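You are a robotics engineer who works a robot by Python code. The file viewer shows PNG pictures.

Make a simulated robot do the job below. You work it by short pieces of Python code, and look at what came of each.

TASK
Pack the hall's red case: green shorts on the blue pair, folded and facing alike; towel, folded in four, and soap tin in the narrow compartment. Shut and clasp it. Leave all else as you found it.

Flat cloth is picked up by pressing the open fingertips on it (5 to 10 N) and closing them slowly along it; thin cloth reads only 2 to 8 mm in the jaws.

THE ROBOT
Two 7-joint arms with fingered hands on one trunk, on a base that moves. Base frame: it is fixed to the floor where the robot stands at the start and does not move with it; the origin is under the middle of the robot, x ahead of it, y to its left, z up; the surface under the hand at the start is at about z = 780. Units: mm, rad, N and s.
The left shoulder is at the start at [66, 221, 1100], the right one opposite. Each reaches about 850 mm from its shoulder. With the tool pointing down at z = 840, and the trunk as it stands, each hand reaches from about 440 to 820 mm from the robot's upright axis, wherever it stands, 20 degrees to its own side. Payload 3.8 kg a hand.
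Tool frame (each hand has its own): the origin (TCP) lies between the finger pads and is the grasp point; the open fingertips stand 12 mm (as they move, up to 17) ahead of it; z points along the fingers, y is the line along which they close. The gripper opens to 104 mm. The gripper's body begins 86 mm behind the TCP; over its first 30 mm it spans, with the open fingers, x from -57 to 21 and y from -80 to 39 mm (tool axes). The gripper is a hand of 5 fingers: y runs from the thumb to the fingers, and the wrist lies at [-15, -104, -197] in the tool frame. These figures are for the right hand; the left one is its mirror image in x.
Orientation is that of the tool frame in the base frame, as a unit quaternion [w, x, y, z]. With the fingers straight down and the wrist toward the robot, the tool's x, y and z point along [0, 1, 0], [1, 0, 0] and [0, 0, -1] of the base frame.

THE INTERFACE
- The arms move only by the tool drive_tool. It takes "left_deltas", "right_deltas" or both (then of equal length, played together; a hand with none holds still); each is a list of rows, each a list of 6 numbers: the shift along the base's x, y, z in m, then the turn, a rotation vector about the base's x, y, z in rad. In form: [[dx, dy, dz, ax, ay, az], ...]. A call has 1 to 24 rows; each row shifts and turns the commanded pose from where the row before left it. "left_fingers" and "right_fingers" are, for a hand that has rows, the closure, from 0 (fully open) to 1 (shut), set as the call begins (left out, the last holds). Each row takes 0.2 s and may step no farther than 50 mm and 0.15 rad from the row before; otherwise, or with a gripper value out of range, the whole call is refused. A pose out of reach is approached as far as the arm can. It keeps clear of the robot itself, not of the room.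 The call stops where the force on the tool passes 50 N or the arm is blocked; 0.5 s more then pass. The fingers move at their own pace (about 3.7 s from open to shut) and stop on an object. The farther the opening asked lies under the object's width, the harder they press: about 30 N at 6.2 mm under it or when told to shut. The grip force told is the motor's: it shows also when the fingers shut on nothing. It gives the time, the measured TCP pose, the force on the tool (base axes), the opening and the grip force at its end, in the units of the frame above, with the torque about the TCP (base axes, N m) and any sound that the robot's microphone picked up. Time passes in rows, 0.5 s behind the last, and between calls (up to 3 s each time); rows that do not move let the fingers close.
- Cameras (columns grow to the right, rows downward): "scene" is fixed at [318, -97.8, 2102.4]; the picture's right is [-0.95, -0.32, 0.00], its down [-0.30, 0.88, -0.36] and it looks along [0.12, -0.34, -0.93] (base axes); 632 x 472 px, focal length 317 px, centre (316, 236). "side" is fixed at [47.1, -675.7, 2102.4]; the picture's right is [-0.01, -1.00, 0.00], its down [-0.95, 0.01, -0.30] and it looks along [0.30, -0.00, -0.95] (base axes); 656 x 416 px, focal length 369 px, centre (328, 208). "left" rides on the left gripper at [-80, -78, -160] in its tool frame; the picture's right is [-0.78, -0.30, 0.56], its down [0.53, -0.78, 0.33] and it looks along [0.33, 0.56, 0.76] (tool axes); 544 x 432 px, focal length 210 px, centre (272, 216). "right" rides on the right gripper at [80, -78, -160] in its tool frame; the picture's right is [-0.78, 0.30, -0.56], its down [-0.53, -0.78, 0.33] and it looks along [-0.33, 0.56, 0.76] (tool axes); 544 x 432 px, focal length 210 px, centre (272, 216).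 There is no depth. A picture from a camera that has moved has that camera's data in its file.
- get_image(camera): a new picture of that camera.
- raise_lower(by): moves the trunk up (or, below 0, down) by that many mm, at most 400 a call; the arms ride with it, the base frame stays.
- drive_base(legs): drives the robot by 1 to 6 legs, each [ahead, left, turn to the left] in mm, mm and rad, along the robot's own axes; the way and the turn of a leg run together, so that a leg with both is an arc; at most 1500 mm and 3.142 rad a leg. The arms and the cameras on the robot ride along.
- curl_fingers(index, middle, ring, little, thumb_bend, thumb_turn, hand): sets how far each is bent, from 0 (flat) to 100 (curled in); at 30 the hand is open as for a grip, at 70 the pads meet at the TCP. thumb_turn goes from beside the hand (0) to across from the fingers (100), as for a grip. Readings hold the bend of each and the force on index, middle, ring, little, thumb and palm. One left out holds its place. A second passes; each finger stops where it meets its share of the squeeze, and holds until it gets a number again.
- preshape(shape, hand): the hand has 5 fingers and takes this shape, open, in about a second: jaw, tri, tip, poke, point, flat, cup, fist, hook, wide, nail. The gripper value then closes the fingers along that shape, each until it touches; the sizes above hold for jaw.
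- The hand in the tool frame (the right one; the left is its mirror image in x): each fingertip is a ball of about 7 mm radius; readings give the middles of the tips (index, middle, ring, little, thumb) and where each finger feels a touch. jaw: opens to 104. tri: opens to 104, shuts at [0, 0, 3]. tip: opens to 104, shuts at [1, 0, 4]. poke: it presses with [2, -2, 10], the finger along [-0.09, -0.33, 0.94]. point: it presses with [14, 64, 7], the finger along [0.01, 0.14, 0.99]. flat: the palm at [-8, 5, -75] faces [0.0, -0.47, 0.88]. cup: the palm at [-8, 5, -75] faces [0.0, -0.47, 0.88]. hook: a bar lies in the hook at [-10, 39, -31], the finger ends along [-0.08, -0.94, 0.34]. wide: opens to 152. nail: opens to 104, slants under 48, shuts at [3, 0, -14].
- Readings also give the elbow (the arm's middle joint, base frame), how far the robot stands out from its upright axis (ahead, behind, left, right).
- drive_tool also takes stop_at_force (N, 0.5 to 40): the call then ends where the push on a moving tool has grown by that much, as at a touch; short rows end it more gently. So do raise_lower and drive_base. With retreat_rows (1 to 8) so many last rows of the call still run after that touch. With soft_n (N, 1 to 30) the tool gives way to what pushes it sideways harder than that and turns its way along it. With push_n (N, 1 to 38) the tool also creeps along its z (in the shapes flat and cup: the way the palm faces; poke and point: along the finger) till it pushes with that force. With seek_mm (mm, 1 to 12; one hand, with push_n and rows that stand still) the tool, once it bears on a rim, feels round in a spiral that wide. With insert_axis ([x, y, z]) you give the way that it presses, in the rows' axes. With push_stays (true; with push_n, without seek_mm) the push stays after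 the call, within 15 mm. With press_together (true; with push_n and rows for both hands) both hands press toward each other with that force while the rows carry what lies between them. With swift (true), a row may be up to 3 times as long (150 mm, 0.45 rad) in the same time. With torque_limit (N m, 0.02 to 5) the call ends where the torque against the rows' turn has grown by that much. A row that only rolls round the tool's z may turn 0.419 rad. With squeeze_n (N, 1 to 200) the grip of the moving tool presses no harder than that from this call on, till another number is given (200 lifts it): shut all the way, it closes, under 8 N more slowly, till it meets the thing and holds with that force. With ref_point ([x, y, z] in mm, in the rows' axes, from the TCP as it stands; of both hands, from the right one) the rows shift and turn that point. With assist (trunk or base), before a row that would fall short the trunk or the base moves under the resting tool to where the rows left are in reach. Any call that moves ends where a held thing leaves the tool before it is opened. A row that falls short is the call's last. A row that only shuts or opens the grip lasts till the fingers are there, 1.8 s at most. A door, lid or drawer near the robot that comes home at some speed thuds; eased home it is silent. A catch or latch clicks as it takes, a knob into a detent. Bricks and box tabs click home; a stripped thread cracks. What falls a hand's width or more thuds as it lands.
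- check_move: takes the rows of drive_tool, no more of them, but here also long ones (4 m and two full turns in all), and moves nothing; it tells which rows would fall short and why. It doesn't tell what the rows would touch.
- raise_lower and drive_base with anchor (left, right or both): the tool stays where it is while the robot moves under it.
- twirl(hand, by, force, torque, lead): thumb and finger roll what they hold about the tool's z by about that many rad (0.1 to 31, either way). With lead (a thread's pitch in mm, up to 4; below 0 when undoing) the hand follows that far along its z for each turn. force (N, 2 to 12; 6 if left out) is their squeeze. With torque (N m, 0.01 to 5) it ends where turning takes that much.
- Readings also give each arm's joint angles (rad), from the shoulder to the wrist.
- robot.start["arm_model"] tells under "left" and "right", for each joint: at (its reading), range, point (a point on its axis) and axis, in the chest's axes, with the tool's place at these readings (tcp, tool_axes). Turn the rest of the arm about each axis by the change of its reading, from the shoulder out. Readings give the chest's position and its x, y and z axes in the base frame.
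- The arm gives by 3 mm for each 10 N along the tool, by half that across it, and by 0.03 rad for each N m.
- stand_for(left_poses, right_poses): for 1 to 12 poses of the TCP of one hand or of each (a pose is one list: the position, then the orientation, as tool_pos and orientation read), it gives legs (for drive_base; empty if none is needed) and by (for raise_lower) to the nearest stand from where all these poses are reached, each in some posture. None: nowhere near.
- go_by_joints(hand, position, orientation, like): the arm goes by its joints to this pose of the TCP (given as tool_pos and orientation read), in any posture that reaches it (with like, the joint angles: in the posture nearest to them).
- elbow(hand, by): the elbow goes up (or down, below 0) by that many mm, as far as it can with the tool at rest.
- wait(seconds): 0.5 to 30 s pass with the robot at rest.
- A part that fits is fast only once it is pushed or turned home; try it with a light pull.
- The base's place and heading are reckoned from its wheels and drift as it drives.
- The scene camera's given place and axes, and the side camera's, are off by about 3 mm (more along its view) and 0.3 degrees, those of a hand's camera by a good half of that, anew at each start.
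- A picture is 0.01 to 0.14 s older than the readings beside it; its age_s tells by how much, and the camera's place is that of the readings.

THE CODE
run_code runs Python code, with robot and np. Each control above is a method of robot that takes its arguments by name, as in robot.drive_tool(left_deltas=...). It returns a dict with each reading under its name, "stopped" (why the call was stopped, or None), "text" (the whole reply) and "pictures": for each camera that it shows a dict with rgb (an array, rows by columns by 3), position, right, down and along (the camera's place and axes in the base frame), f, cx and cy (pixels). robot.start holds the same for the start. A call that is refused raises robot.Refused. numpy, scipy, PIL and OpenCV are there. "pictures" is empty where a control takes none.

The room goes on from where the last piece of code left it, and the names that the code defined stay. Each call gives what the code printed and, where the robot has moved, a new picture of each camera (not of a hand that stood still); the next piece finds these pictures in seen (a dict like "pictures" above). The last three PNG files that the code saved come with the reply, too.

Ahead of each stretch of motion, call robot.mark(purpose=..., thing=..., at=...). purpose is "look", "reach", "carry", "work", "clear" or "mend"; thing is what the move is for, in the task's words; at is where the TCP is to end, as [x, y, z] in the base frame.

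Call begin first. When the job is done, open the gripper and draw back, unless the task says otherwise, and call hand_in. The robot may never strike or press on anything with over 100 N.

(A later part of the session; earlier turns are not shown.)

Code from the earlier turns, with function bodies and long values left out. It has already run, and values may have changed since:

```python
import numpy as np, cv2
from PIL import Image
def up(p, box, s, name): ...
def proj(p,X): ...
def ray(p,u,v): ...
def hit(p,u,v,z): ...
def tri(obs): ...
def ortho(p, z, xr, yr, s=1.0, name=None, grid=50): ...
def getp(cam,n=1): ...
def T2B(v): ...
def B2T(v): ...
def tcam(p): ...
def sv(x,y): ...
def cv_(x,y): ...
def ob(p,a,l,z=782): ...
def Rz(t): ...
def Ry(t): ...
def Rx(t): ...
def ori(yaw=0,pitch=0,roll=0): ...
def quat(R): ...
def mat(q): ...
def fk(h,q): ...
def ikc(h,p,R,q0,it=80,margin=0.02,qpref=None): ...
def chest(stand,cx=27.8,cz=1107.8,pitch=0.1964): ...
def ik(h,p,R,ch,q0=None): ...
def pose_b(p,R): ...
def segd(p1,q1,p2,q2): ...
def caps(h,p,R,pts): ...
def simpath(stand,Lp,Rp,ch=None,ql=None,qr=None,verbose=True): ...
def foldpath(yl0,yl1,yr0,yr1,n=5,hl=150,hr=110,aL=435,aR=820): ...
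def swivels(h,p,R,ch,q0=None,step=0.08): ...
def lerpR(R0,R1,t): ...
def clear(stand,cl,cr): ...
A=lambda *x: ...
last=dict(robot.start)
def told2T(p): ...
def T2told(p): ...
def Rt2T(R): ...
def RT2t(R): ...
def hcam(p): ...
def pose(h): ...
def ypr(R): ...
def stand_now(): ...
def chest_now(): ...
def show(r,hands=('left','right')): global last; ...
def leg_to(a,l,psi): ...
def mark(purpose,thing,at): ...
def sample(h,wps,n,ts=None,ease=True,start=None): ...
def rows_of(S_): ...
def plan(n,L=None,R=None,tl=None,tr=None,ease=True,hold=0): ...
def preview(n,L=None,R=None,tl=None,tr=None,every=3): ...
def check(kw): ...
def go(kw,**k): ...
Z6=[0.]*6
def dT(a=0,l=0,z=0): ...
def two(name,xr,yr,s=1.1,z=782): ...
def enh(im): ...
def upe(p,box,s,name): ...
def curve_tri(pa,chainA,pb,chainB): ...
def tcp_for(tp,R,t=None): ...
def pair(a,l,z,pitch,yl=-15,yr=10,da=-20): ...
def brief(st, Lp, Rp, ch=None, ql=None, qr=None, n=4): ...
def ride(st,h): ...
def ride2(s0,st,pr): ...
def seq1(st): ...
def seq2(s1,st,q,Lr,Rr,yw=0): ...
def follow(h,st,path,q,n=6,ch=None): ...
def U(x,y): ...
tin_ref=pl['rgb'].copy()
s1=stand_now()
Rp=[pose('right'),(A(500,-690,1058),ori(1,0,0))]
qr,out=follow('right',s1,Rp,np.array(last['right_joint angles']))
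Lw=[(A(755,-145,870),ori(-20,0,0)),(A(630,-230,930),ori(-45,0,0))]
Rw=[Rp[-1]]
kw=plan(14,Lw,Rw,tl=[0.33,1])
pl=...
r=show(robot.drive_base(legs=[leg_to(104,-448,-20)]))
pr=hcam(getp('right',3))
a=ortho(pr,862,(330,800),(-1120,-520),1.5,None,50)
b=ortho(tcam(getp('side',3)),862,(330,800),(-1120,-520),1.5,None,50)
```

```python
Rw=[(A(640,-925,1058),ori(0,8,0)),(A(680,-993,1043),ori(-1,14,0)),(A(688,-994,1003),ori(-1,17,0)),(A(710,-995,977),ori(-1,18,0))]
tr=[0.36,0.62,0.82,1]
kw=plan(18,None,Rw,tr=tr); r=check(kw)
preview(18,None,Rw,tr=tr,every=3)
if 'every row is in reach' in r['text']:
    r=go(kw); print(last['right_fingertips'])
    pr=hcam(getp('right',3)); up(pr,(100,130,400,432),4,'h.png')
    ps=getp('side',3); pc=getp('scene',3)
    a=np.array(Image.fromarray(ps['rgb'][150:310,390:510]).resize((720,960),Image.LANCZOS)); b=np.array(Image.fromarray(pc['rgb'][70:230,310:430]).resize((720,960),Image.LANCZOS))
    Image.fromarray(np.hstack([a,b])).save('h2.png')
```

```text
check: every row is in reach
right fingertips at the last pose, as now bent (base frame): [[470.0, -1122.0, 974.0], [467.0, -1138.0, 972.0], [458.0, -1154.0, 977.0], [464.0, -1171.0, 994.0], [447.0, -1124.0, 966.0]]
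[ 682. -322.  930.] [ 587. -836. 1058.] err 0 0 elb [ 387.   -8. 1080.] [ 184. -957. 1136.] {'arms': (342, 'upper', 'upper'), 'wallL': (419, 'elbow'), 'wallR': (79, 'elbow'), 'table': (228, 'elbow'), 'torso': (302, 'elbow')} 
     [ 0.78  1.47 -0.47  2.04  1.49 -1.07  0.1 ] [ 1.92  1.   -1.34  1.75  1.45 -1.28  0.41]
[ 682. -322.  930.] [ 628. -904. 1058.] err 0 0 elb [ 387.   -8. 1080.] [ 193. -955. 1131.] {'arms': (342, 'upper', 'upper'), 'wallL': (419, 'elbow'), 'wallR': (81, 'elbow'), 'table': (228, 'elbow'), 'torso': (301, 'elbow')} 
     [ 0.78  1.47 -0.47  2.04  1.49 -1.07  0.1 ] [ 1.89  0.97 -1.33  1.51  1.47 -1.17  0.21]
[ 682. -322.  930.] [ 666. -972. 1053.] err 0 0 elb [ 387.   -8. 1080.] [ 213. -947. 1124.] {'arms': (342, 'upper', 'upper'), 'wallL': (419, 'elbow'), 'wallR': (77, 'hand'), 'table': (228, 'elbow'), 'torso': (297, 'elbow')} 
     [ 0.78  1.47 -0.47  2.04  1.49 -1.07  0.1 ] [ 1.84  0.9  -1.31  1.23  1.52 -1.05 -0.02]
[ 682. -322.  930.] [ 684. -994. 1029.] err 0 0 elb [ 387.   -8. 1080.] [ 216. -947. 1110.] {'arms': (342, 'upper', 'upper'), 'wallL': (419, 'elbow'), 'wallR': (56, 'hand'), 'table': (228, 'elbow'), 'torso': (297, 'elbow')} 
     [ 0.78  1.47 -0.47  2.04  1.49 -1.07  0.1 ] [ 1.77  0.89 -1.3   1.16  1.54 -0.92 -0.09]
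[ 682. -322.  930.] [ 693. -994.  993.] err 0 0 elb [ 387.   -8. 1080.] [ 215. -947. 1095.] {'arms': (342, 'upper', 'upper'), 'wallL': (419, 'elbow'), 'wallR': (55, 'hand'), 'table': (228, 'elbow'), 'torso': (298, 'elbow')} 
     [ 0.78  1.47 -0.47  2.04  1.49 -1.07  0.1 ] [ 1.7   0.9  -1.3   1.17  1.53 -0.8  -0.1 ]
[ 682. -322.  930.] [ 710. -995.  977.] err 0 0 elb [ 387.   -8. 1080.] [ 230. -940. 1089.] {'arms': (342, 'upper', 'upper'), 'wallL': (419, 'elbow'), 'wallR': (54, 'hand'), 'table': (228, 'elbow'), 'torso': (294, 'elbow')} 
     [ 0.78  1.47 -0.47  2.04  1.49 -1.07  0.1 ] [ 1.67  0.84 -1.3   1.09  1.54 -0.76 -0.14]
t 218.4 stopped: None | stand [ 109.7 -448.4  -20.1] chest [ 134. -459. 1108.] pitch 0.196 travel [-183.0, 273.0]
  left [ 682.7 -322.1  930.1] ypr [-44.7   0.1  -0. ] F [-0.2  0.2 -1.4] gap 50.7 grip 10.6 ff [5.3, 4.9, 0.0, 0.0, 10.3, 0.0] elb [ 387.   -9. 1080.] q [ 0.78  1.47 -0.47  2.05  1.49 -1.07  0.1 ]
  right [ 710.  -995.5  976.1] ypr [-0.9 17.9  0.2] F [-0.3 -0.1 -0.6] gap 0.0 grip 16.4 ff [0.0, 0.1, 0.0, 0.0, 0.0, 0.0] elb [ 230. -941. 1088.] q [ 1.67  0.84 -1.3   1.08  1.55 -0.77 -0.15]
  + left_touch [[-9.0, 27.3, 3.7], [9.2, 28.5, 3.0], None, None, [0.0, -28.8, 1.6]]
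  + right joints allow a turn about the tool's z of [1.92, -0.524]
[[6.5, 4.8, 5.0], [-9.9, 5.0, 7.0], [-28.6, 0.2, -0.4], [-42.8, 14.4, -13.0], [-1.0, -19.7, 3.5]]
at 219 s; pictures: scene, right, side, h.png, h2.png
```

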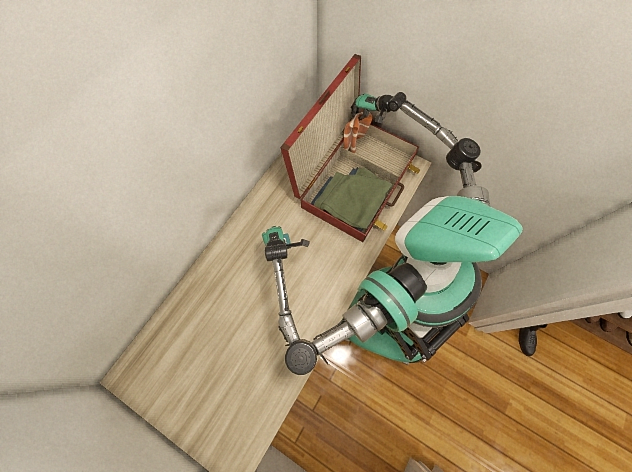

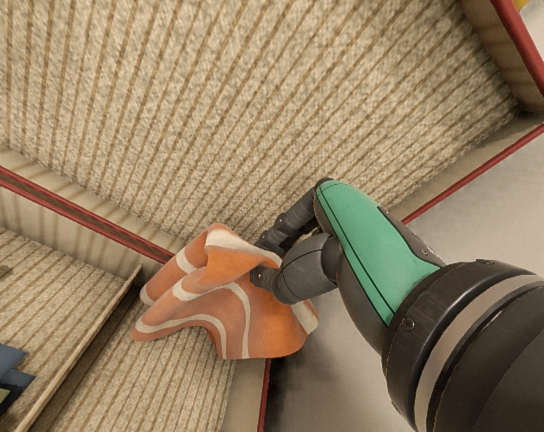

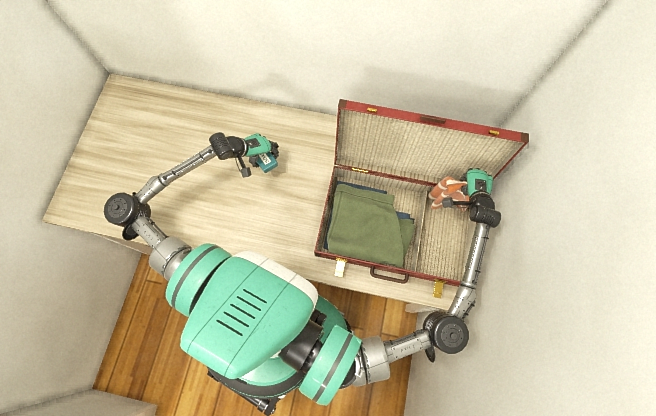

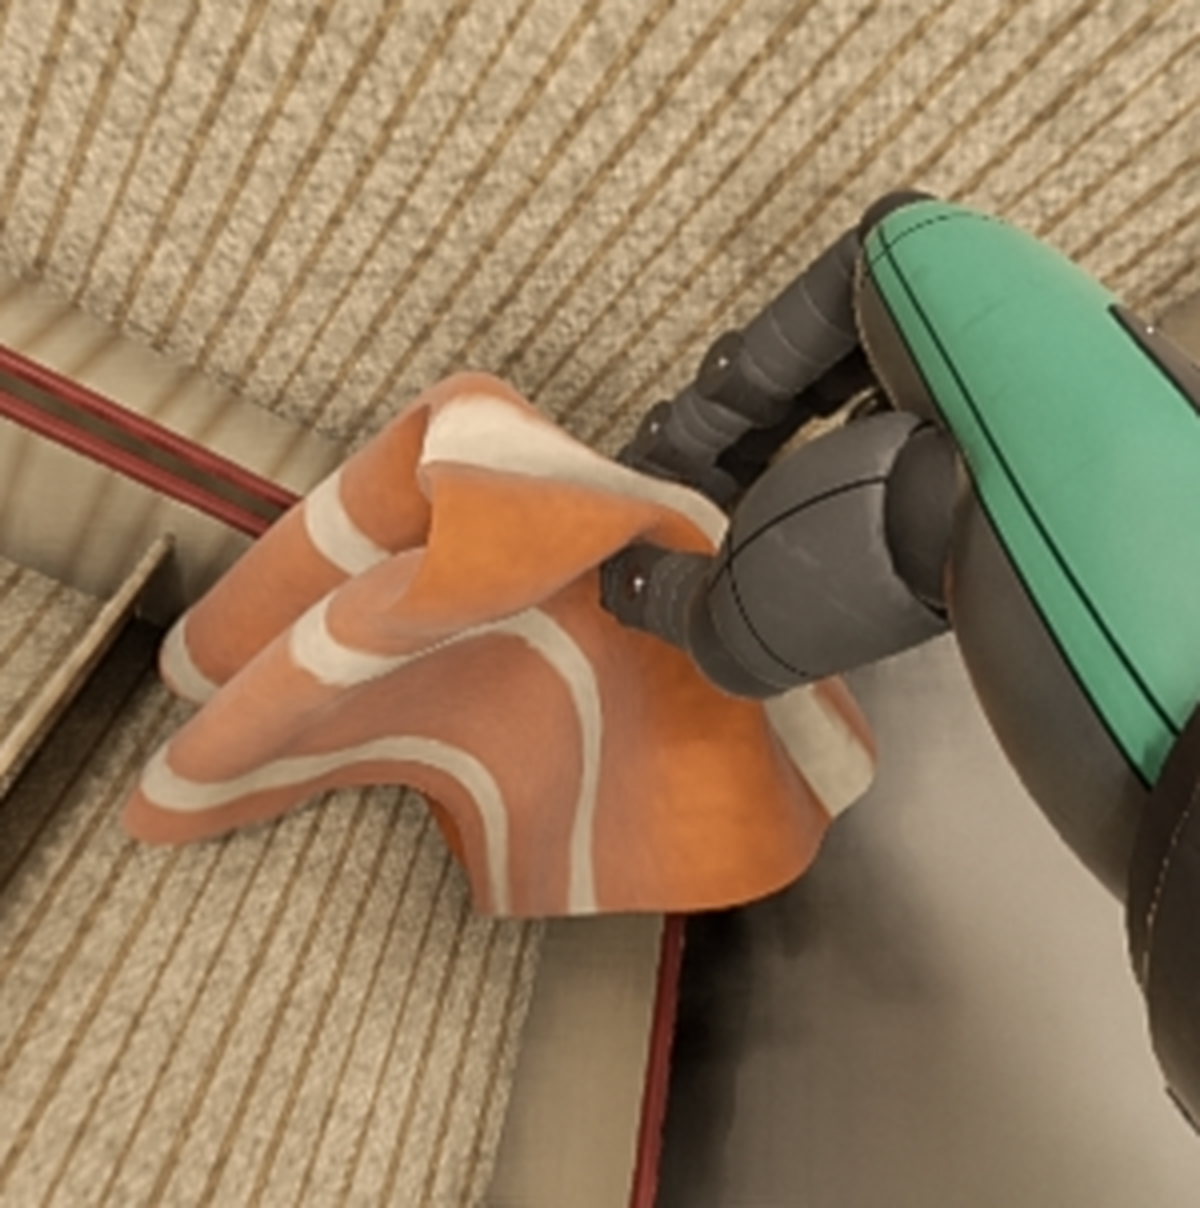

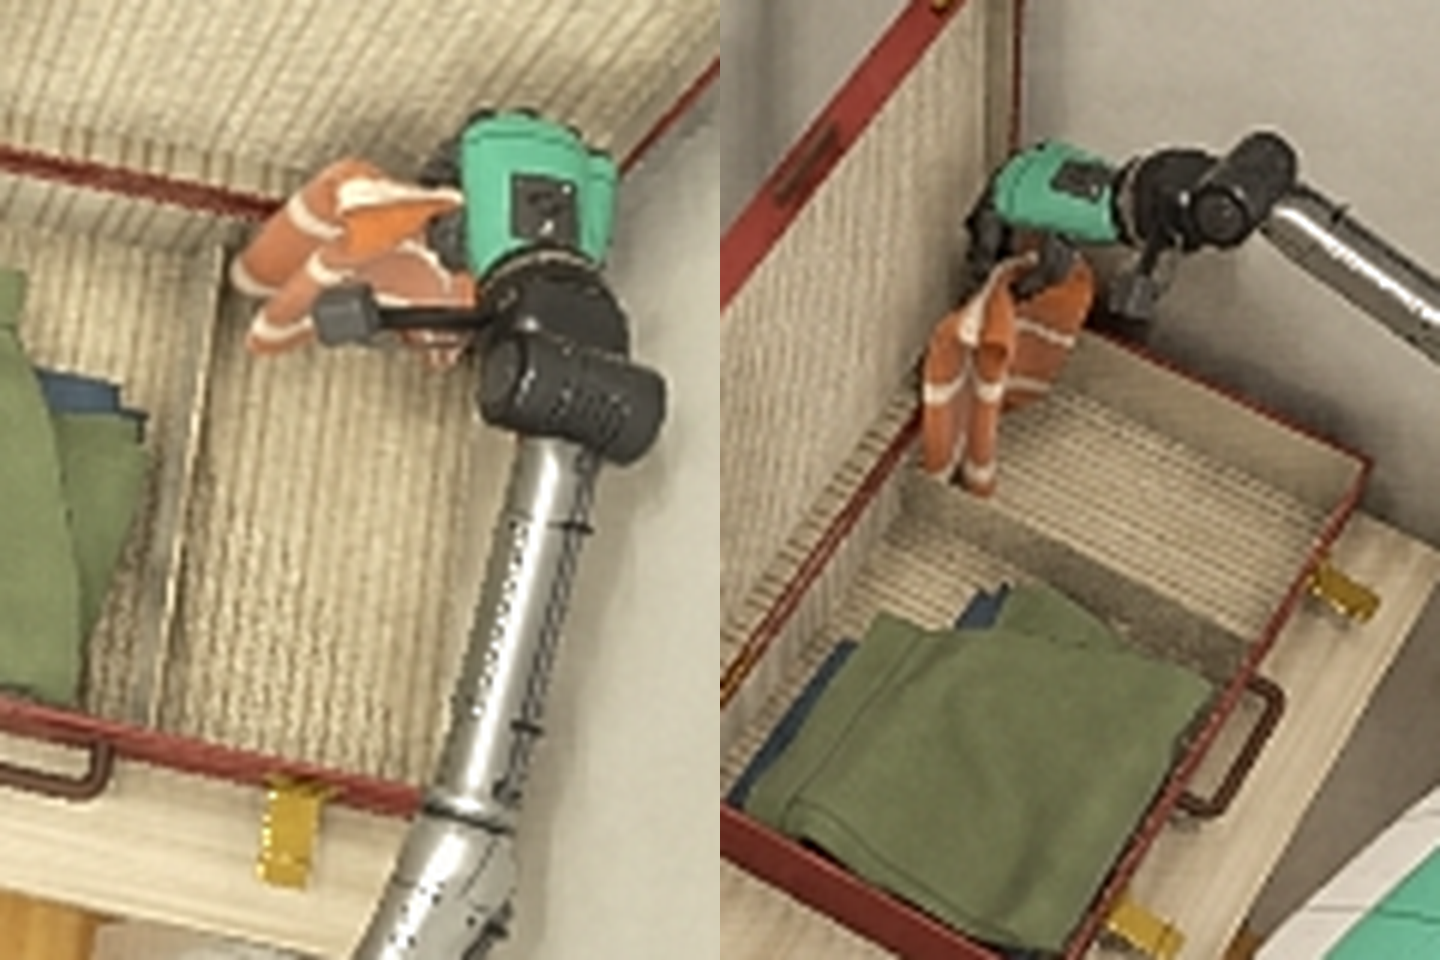

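```python
Ts,Tc=tcam(ps),tcam(pc)
def U(x,y): return (100+x/4,130+y/4)
print('N left',tri([(pr,*U(140,838)),(Ts,390+256/6,150+353/6),(Tc,310+265/6,70+494/6)]))
print('F left',tri([(pr,*U(168,685)),(Ts,390+238/6,150+290/6),(Tc,310+215/6,70+478/6)]))
print('N right',tri([(pr,*U(480,912)),(Ts,390+438/6,150+368/6),(Tc,310+290/6,70+410/6)]))
for nm,xy in dict(nl=(140,838),n1=(250,822),n2=(340,790),mid=(410,785),n3=(450,850),nr=(480,912)).items(): print(nm,hit(pr,*U(*xy),808).round())
for nm,xy in dict(divtop=(168,540),floorR=(490,1190),floorR2=(542,925)).items(): print(nm,hit(pr,*U(*xy),825 if nm=='divtop' else 786).round())
```

```text
N left (array([ 673.6, -947.8,  777.9]), array([6.1, 6.5, 1.4]))
F left (array([ 712.5, -931.7,  785.6]), array([5.5, 4.7, 1.7]))
N right (array([  706.4, -1080.8,   722.7]), array([17.1,  9.6,  8.1]))
nl [ 660. -947.  808.]
n1 [ 672. -972.  808.]
n2 [ 688. -994.  808.]
mid [  697. -1015.   808.]
n3 [  683. -1036.   808.]
nr [  669. -1052.   808.]
divtop [ 731. -909.  825.]
floorR [  609. -1087.   786.]
floorR2 [  678. -1087.   786.]
at 219 s; pictures: none, as the robot has not moved
```

```python
Rw=[(A(694,-995,954),ori(-1,20,0)),(A(636,-995,893),ori(-1,24,0)),(A(590,-995,850),ori(-1,27,0)),(A(556,-995,823),ori(-1,29,0))]
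kw=plan(16,None,Rw); r=check(kw)
preview(16,None,Rw,every=4)
if 'every row is in reach' in r['text']:
    r=go(kw); print(last['right_fingertips'])
    pr=hcam(getp('right',3)); up(pr,(100,100,400,400),4,'h.png')
    two('two.png',(380,780),(-1120,-860),2.6,792)
```

```text
check: every row is in reach
right fingertips at the last pose, as now bent (base frame): [[323.0, -1089.0, 822.0], [320.0, -1105.0, 820.0], [308.0, -1120.0, 824.0], [310.0, -1136.0, 842.0], [300.0, -1091.0, 811.0]]
[ 683. -322.  930.] [ 683. -995.  941.] err 0 0 elb [ 387.   -8. 1080.] [ 189. -957. 1072.] {'arms': (342, 'upper', 'upper'), 'wallL': (419, 'elbow'), 'wallR': (54, 'hand'), 'table': (220, 'elbow'), 'torso': (303, 'elbow')} 
     [ 0.78  1.47 -0.47  2.04  1.49 -1.07  0.1 ] [ 1.57  0.98 -1.31  1.29  1.51 -0.62 -0.08]
[ 683. -322.  930.] [ 638. -995.  895.] err 0 0 elb [ 387.   -8. 1080.] [ 136. -968. 1061.] {'arms': (342, 'upper', 'upper'), 'wallL': (419, 'elbow'), 'wallR': (54, 'hand'), 'table': (195, 'wrist'), 'torso': (308, 'elbow')} 
     [ 0.78  1.47 -0.47  2.04  1.49 -1.07  0.1 ] [ 1.44  1.16 -1.34  1.49  1.47 -0.43 -0.02]
[ 683. -322.  930.] [ 591. -995.  851.] err 0 0 elb [ 387.   -8. 1080.] [  90. -971. 1060.] {'arms': (342, 'upper', 'upper'), 'wallL': (419, 'elbow'), 'wallR': (54, 'hand'), 'table': (144, 'wrist'), 'torso': (308, 'elbow')} 
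     [ 0.78  1.47 -0.47  2.04  1.49 -1.07  0.1 ] [ 1.31  1.31 -1.37  1.63  1.44 -0.22 -0.01]
[ 683. -322.  930.] [ 556. -995.  823.] err 0 0 elb [ 387.   -8. 1080.] [  64. -970. 1064.] {'arms': (342, 'upper', 'upper'), 'wallL': (419, 'elbow'), 'wallR': (55, 'hand'), 'table': (112, 'wrist'), 'torso': (308, 'elbow')} 
     [ 0.78  1.47 -0.47  2.04  1.49 -1.07  0.1 ] [ 1.23  1.4  -1.42  1.7   1.5  -0.06 -0.08]
t 222.7 stopped: None | stand [ 109.7 -448.4  -20.1] chest [ 133. -459. 1108.] pitch 0.196 travel [-183.0, 273.0]
  left [ 682.5 -322.   930.1] ypr [-44.7   0.1  -0. ] F [-0.5 -0.  -1.4] gap 50.2 grip 11.3 ff [5.2, 4.8, 0.0, 0.0, 10.4, 0.0] elb [ 387.   -9. 1080.] q [ 0.78  1.47 -0.47  2.05  1.49 -1.07  0.1 ]
  right [ 556.  -994.6  823.7] ypr [-1.  29.2 -0.1] F [ 0.3 -0.1  1. ] gap 0.0 grip 15.9 ff [0.1, 0.0, 0.0, 0.0, 0.1, 0.1] elb [  62. -970. 1063.] q [ 1.19  1.4  -1.38  1.71  1.51 -0.06 -0.09]
  + left_touch [[-7.0, 27.6, 4.4], [9.6, 28.0, 2.6], None, None, [-1.1, -28.8, 3.3]]
  + right joints allow a turn about the tool's z of [0.0, 0.0]
[[6.5, 4.8, 5.0], [-9.9, 5.0, 7.0], [-28.6, 0.2, -0.4], [-42.8, 14.4, -13.0], [-1.8, -18.1, 3.3]]
at 223 s; pictures: scene, right, side, h.png, two.png
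```

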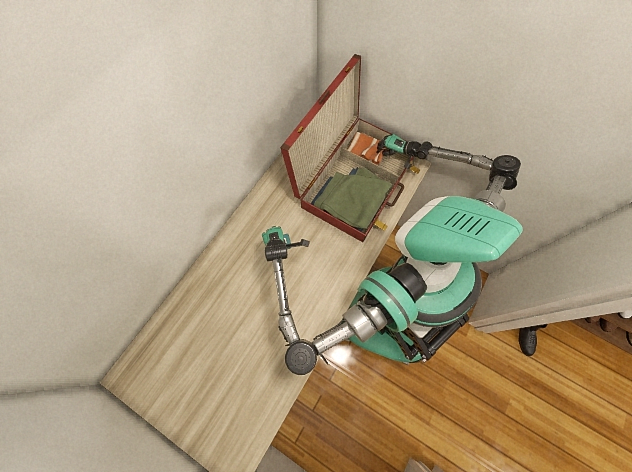

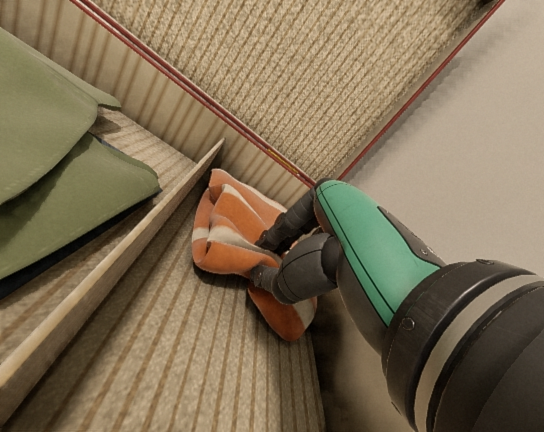

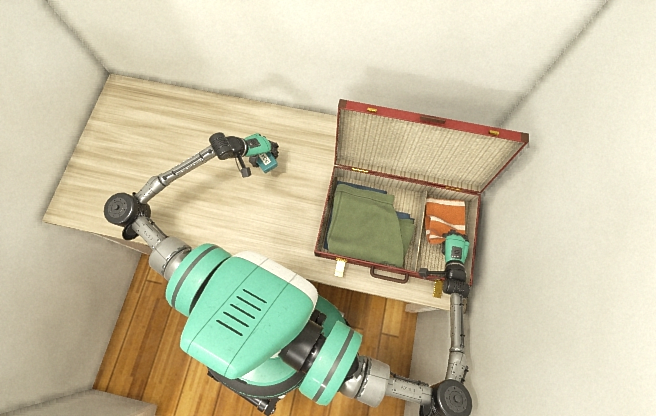

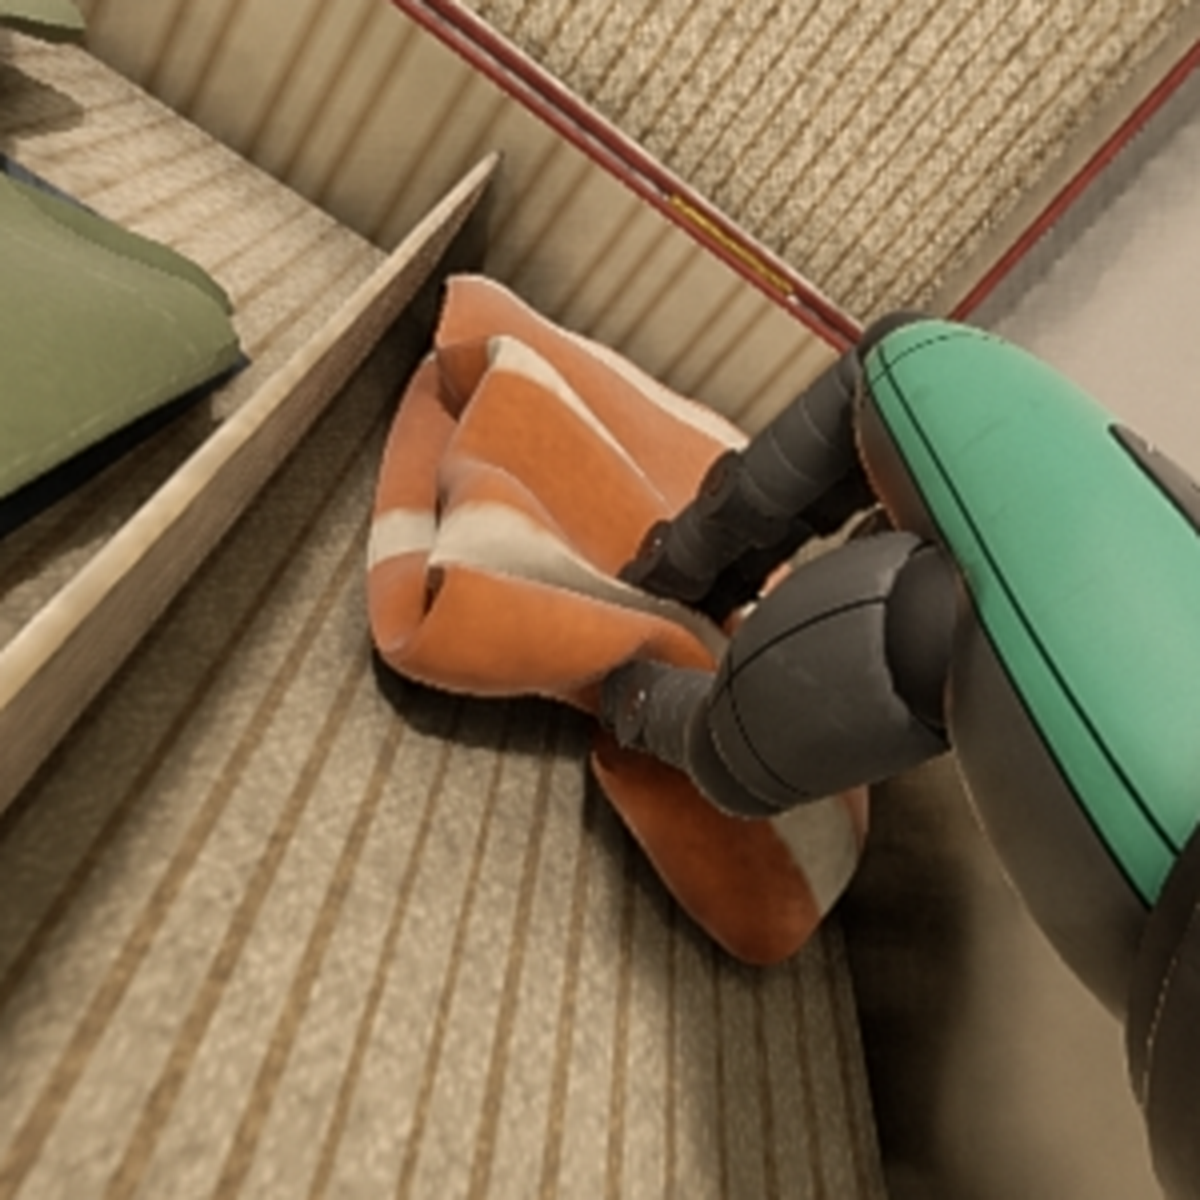

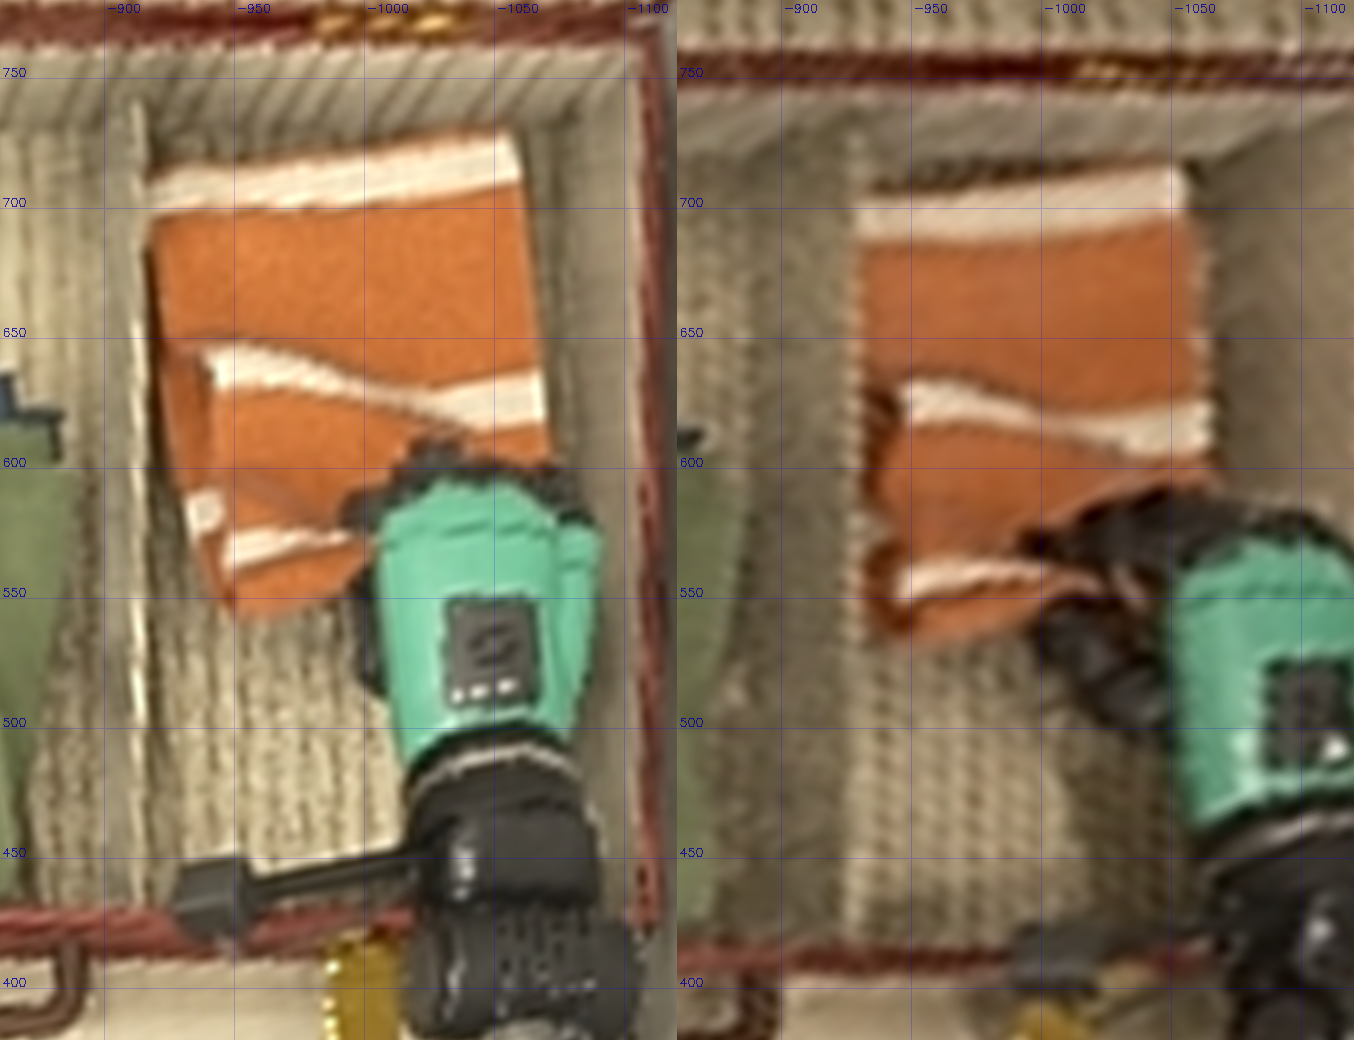

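```python
kw=plan(4,None,[(A(541,-994,829),ori(-1,27,0))]); check(kw)
r=go(kw)
Rw=[(A(538,-994,831),ori(-1,26,0)),(A(526,-993,850),ori(-1,24,0)),(A(505,-985,915),ori(0,22,0))]
kw=plan(10,None,Rw,tr=[0.3,0.58,1],ease=False); r=check(kw)
if 'every row is in reach' in r['text']:
    mark('clear','towel',(505,-985,915))
    r=go(kw,right_fingers=0.4)
    pr=hcam(getp('right',3)); up(pr,(100,100,400,400),4,'h.png')
    two('two.png',(380,780),(-1120,-860),2.6,792)
```

```text
check: every row is in reach
right fingertips at the last pose, as now bent (base frame): [[308.0, -1085.0, 827.0], [305.0, -1101.0, 825.0], [294.0, -1116.0, 829.0], [296.0, -1133.0, 847.0], [286.0, -1087.0, 818.0]]
t 223.9 stopped: None | stand [ 109.7 -448.4  -20.1] chest [ 133. -459. 1108.] pitch 0.196 travel [-183.0, 273.0]
  left [ 682.4 -322.1  930.3] ypr [-44.7   0.1  -0. ] F [-0.5  0.1 -1.4] gap 50.2 grip 11.1 ff [5.3, 4.8, 0.0, 0.0, 10.3, 0.0] elb [ 387.   -9. 1080.] q [ 0.78  1.47 -0.47  2.05  1.49 -1.07  0.1 ]
  right [ 540.9 -994.2  829.9] ypr [-1.4 27.2  0.1] F [ 0.2 -0.2  0.1] gap 0.0 grip 15.8 ff [0.1, 0.0, 0.0, 0.1, 0.0, 0.1] elb [  50. -969. 1071.] q [ 1.19  1.45 -1.36  1.76  1.41 -0.11  0.02]
  + left_touch [[-7.7, 28.4, 4.8], [8.7, 27.6, 2.8], None, None, [-0.7, -28.4, 2.2]]
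  + right joints allow a turn about the tool's z of [0.0, 0.0]
check: every row is in reach
right fingertips at the last pose, as now bent (base frame): [[275.0, -1068.0, 911.0], [272.0, -1084.0, 910.0], [261.0, -1100.0, 914.0], [266.0, -1116.0, 931.0], [252.0, -1070.0, 905.0]]
t 226.5 stopped: None | stand [ 109.7 -448.4  -20.1] chest [ 133. -459. 1108.] pitch 0.196 travel [-183.0, 273.0]
  left [ 682.5 -322.3  930.1] ypr [-44.7   0.1  -0. ] F [-0.4  0.  -1.4] gap 50.2 grip 11.0 ff [5.3, 4.9, 0.1, 0.1, 10.3, 0.0] elb [ 387.   -9. 1080.] q [ 0.78  1.47 -0.47  2.05  1.49 -1.07  0.1 ]
  right [ 505.1 -985.   914.7] ypr [ 0.2 22.1  0. ] F [-0.3 -0.2 -0.2] gap 62.4 grip 0.0 ff [0.0, 0.1, 0.0, 0.0, 0.0, 0.0] elb [  10. -961. 1103.] q [ 1.3   1.62 -1.23  1.93  1.61 -0.41 -0.08]
  + left_touch [[-8.5, 27.7, 4.4], [9.4, 28.0, 3.2], None, None, [0.8, -28.8, 2.8]]
  + right joints allow a turn about the tool's z of [0.0, 0.0]
at 227 s; pictures: scene, right, side, h.png, two.png
```

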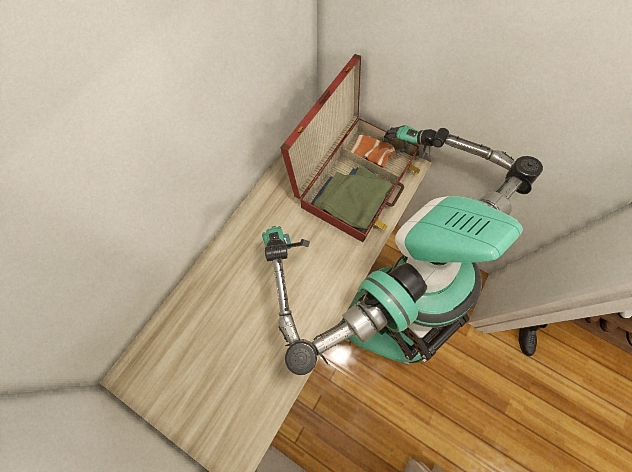

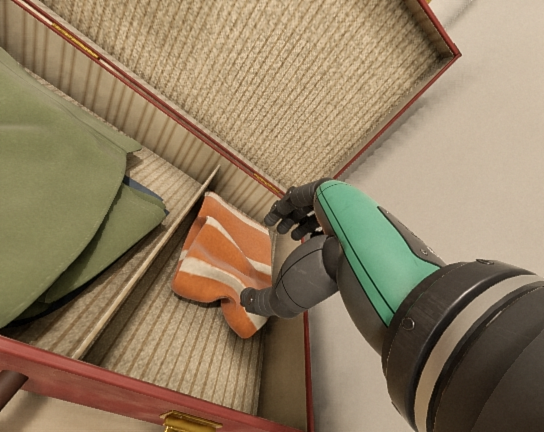

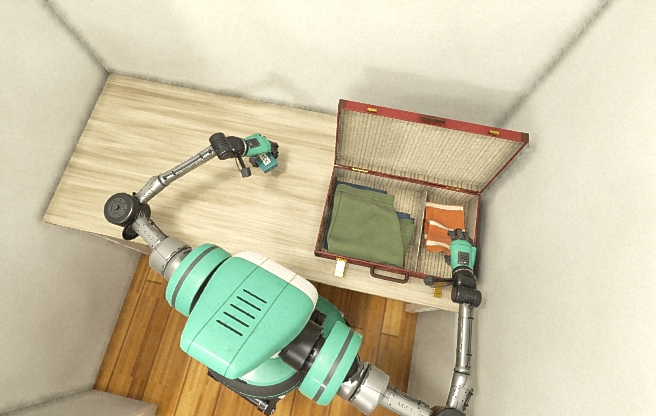

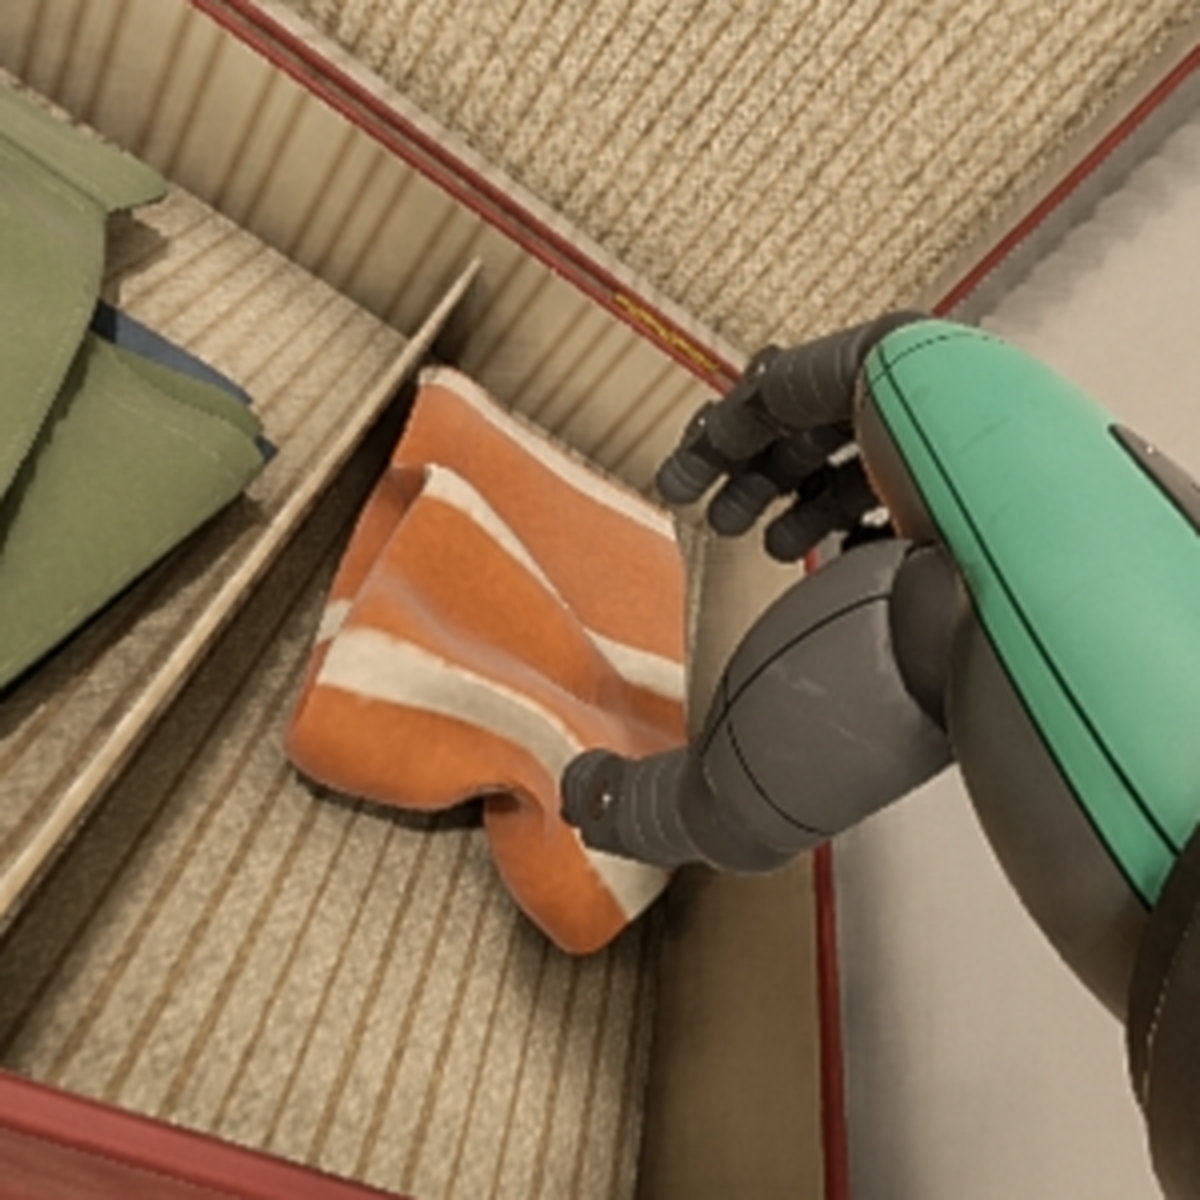

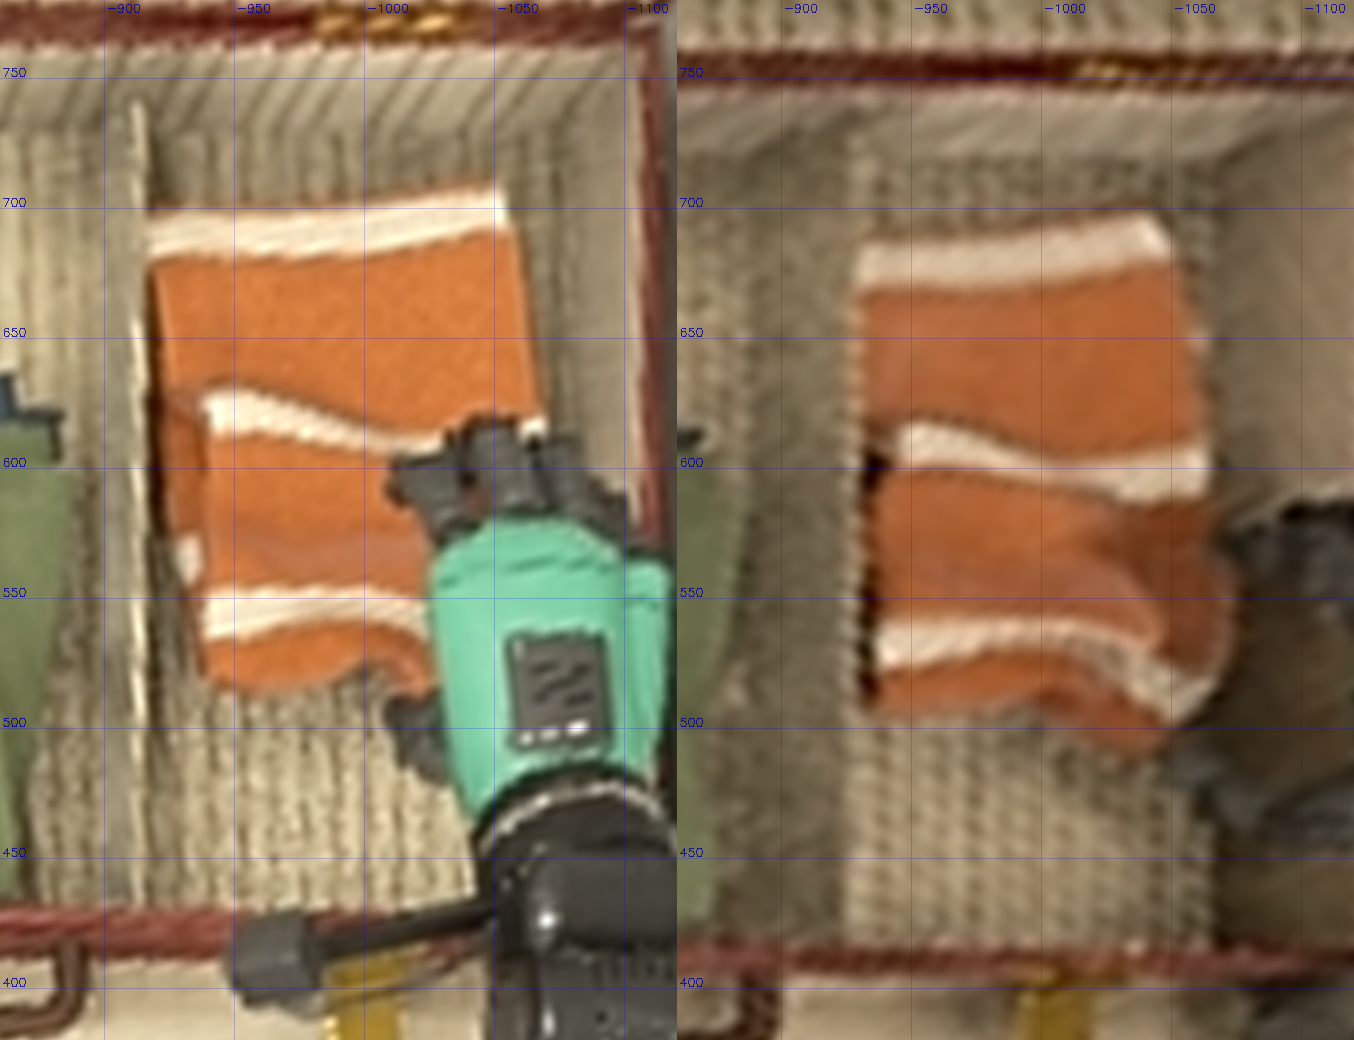

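```python
Ts=tcam(getp('side',4)); Tc=tcam(getp('scene',4)); pr=hcam(getp('right',4))
def U(x,y): return (100+x/4,100+y/4)
def so(p,a,l,z=792): return (p,*proj(p,A(a,l,z)))
for nm,(xy,al) in dict(farL=((420,378),(690,-917)),farR=((672,520),(700,-1053)),wave=((430,480),(622,-940)),s3L=((322,668),(541,-939)),s2L=((325,622),(565,-932)),foldL=((290,750),(517,-942)),s4R=((684,680),(610,-1068))).items():
    print(nm,tri([(pr,*U(*xy)),so(Ts,*al)]))
a=ortho(pr,795,(400,760),(-1110,-880),3,None,25); b=ortho(Ts,795,(400,760),(-1110,-880),3,None,25)
Image.fromarray(np.hstack([a,b])).save('o4.png')
upe(pr,(160,170,300,350),7,'h3.png')
```

```text
farL (array([ 689.2, -916.3,  793.9]), array([0.3, 0.3]))
farR (array([  696.5, -1052.8,   799.5]), array([2.1, 2.1]))
wave (array([ 615.9, -936.8,  811.3]), array([1.1, 1.1]))
s3L (array([ 542.2, -939.3,  786.4]), array([0.9, 0.9]))
s2L (array([ 570.9, -935.5,  769.6]), array([1.3, 1.3]))
foldL (array([ 521.3, -944.8,  772.7]), array([1.5, 1.5]))
s4R (array([  606.3, -1068.8,   798.8]), array([3.3, 3.3]))
at 227 s; pictures: o4.png, h3.png
```

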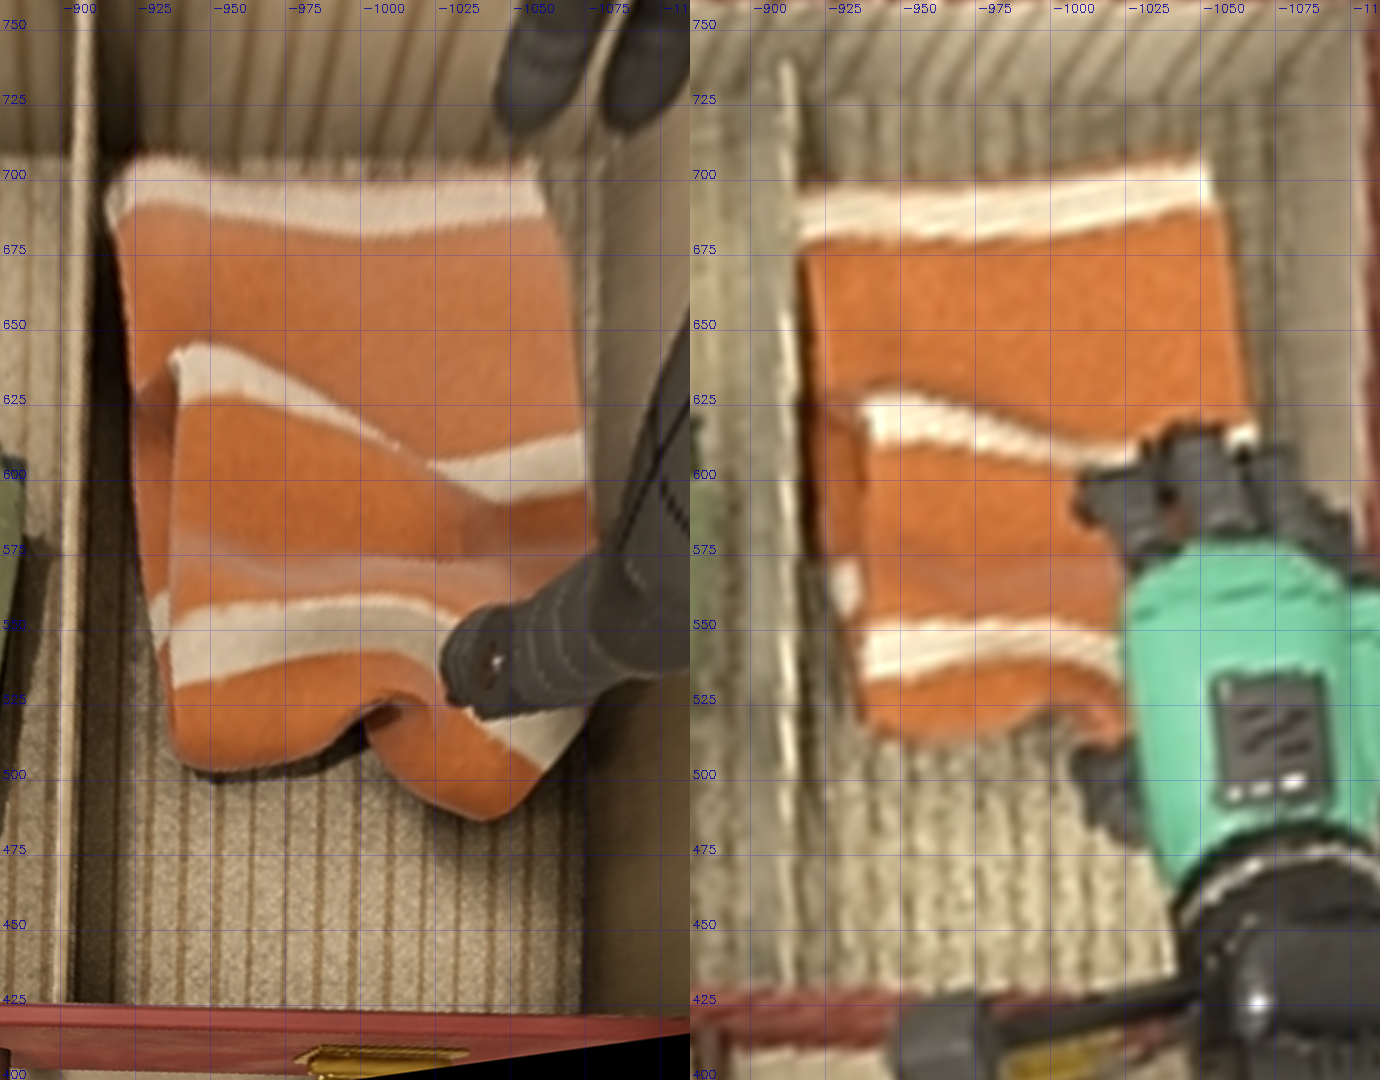

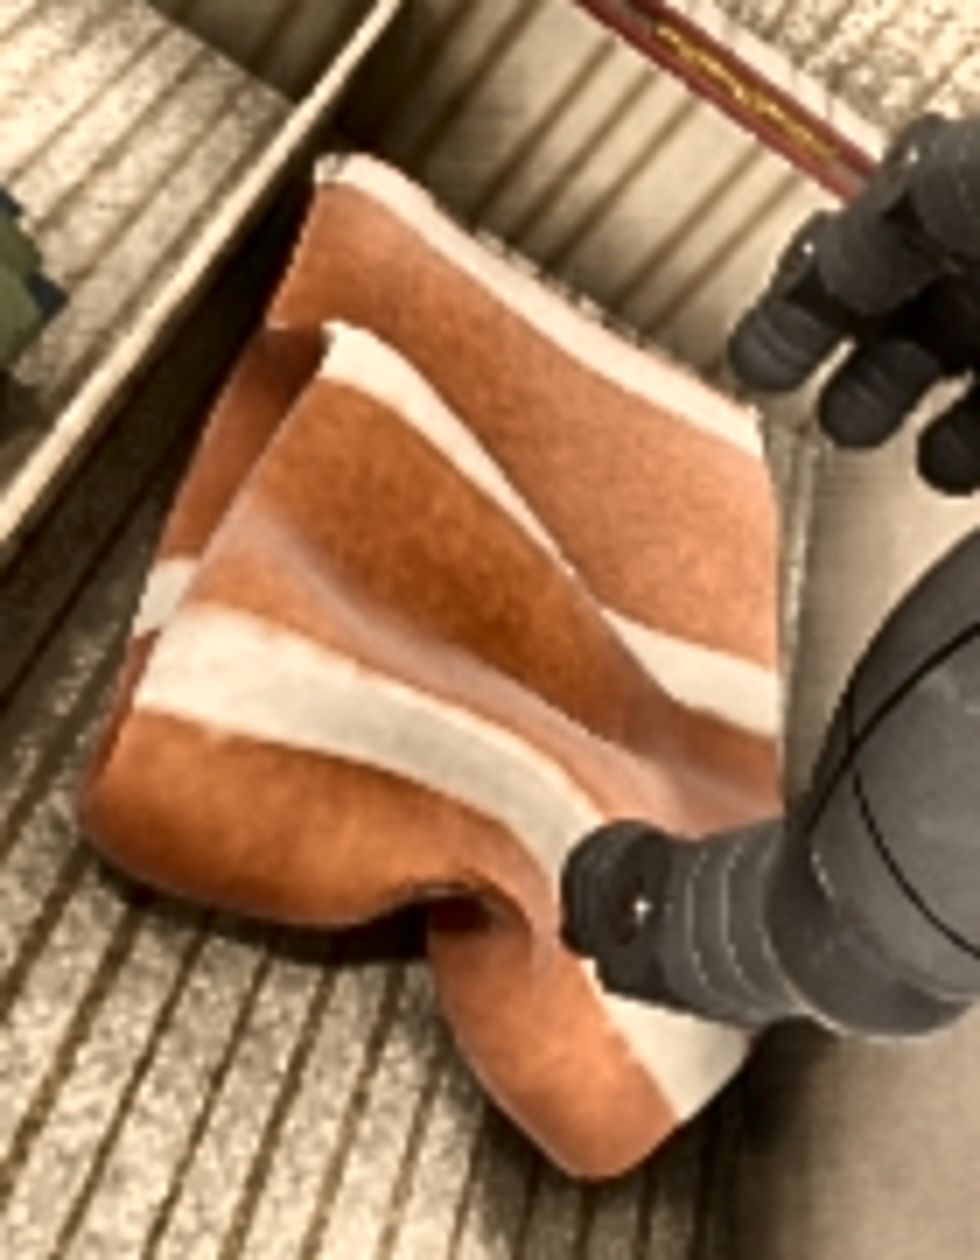

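```python
prA=pr
kw=plan(6,None,[(A(600,-975,985),ori(0,12,0))]); r=check(kw)
if 'every row is in reach' in r['text']:
    mark('clear','towel',(600,-975,985))
    r=go(kw)
    prB=hcam(getp('right',6))
    a=ortho(prA,795,(440,750),(-1110,-880),3.4,None,25); b=ortho(prB,795,(440,750),(-1110,-880),3.4,None,25)
    Image.fromarray(np.hstack([a,b])).save('o5.png')
    upe(prB,(120,200,320,420),5,'h4.png')
    two('two.png',(380,780),(-1120,-860),2.6,792)
```

```text
check: every row is in reach
right fingertips at the last pose, as now bent (base frame): [[400.0, -1086.0, 988.0], [398.0, -1103.0, 989.0], [393.0, -1118.0, 993.0], [390.0, -1132.0, 1005.0], [325.0, -1075.0, 974.0]]
t 228.4 stopped: None | stand [ 109.7 -448.4  -20.1] chest [ 133. -459. 1108.] pitch 0.197 travel [-183.0, 273.0]
  left [ 682.3 -322.   930.5] ypr [-44.7   0.1   0.1] F [-0.4  0.  -1.3] gap 50.2 grip 11.0 ff [5.3, 4.9, 0.0, 0.1, 10.2, 0.0] elb [ 387.   -8. 1080.] q [ 0.79  1.47 -0.47  2.05  1.49 -1.08  0.1 ]
  right [ 599.6 -974.6  985. ] ypr [ 0.2 11.7 -0.3] F [-0.1  0.1 -0.2] gap 62.4 grip 0.2 ff [0.1, 0.0, 0.0, 0.0, 0.0, 0.0] elb [ 136. -971. 1085.] q [ 1.58  1.17 -1.16  1.58  1.46 -0.95  0.04]
  + left_touch [[-8.4, 27.5, 4.5], [8.9, 27.3, 2.9], None, None, [0.2, -27.7, 2.9]]
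  + right joints allow a turn about the tool's z of [2.793, -1.396]
at 228 s; pictures: scene, right, side, o5.png, h4.png, two.png
```

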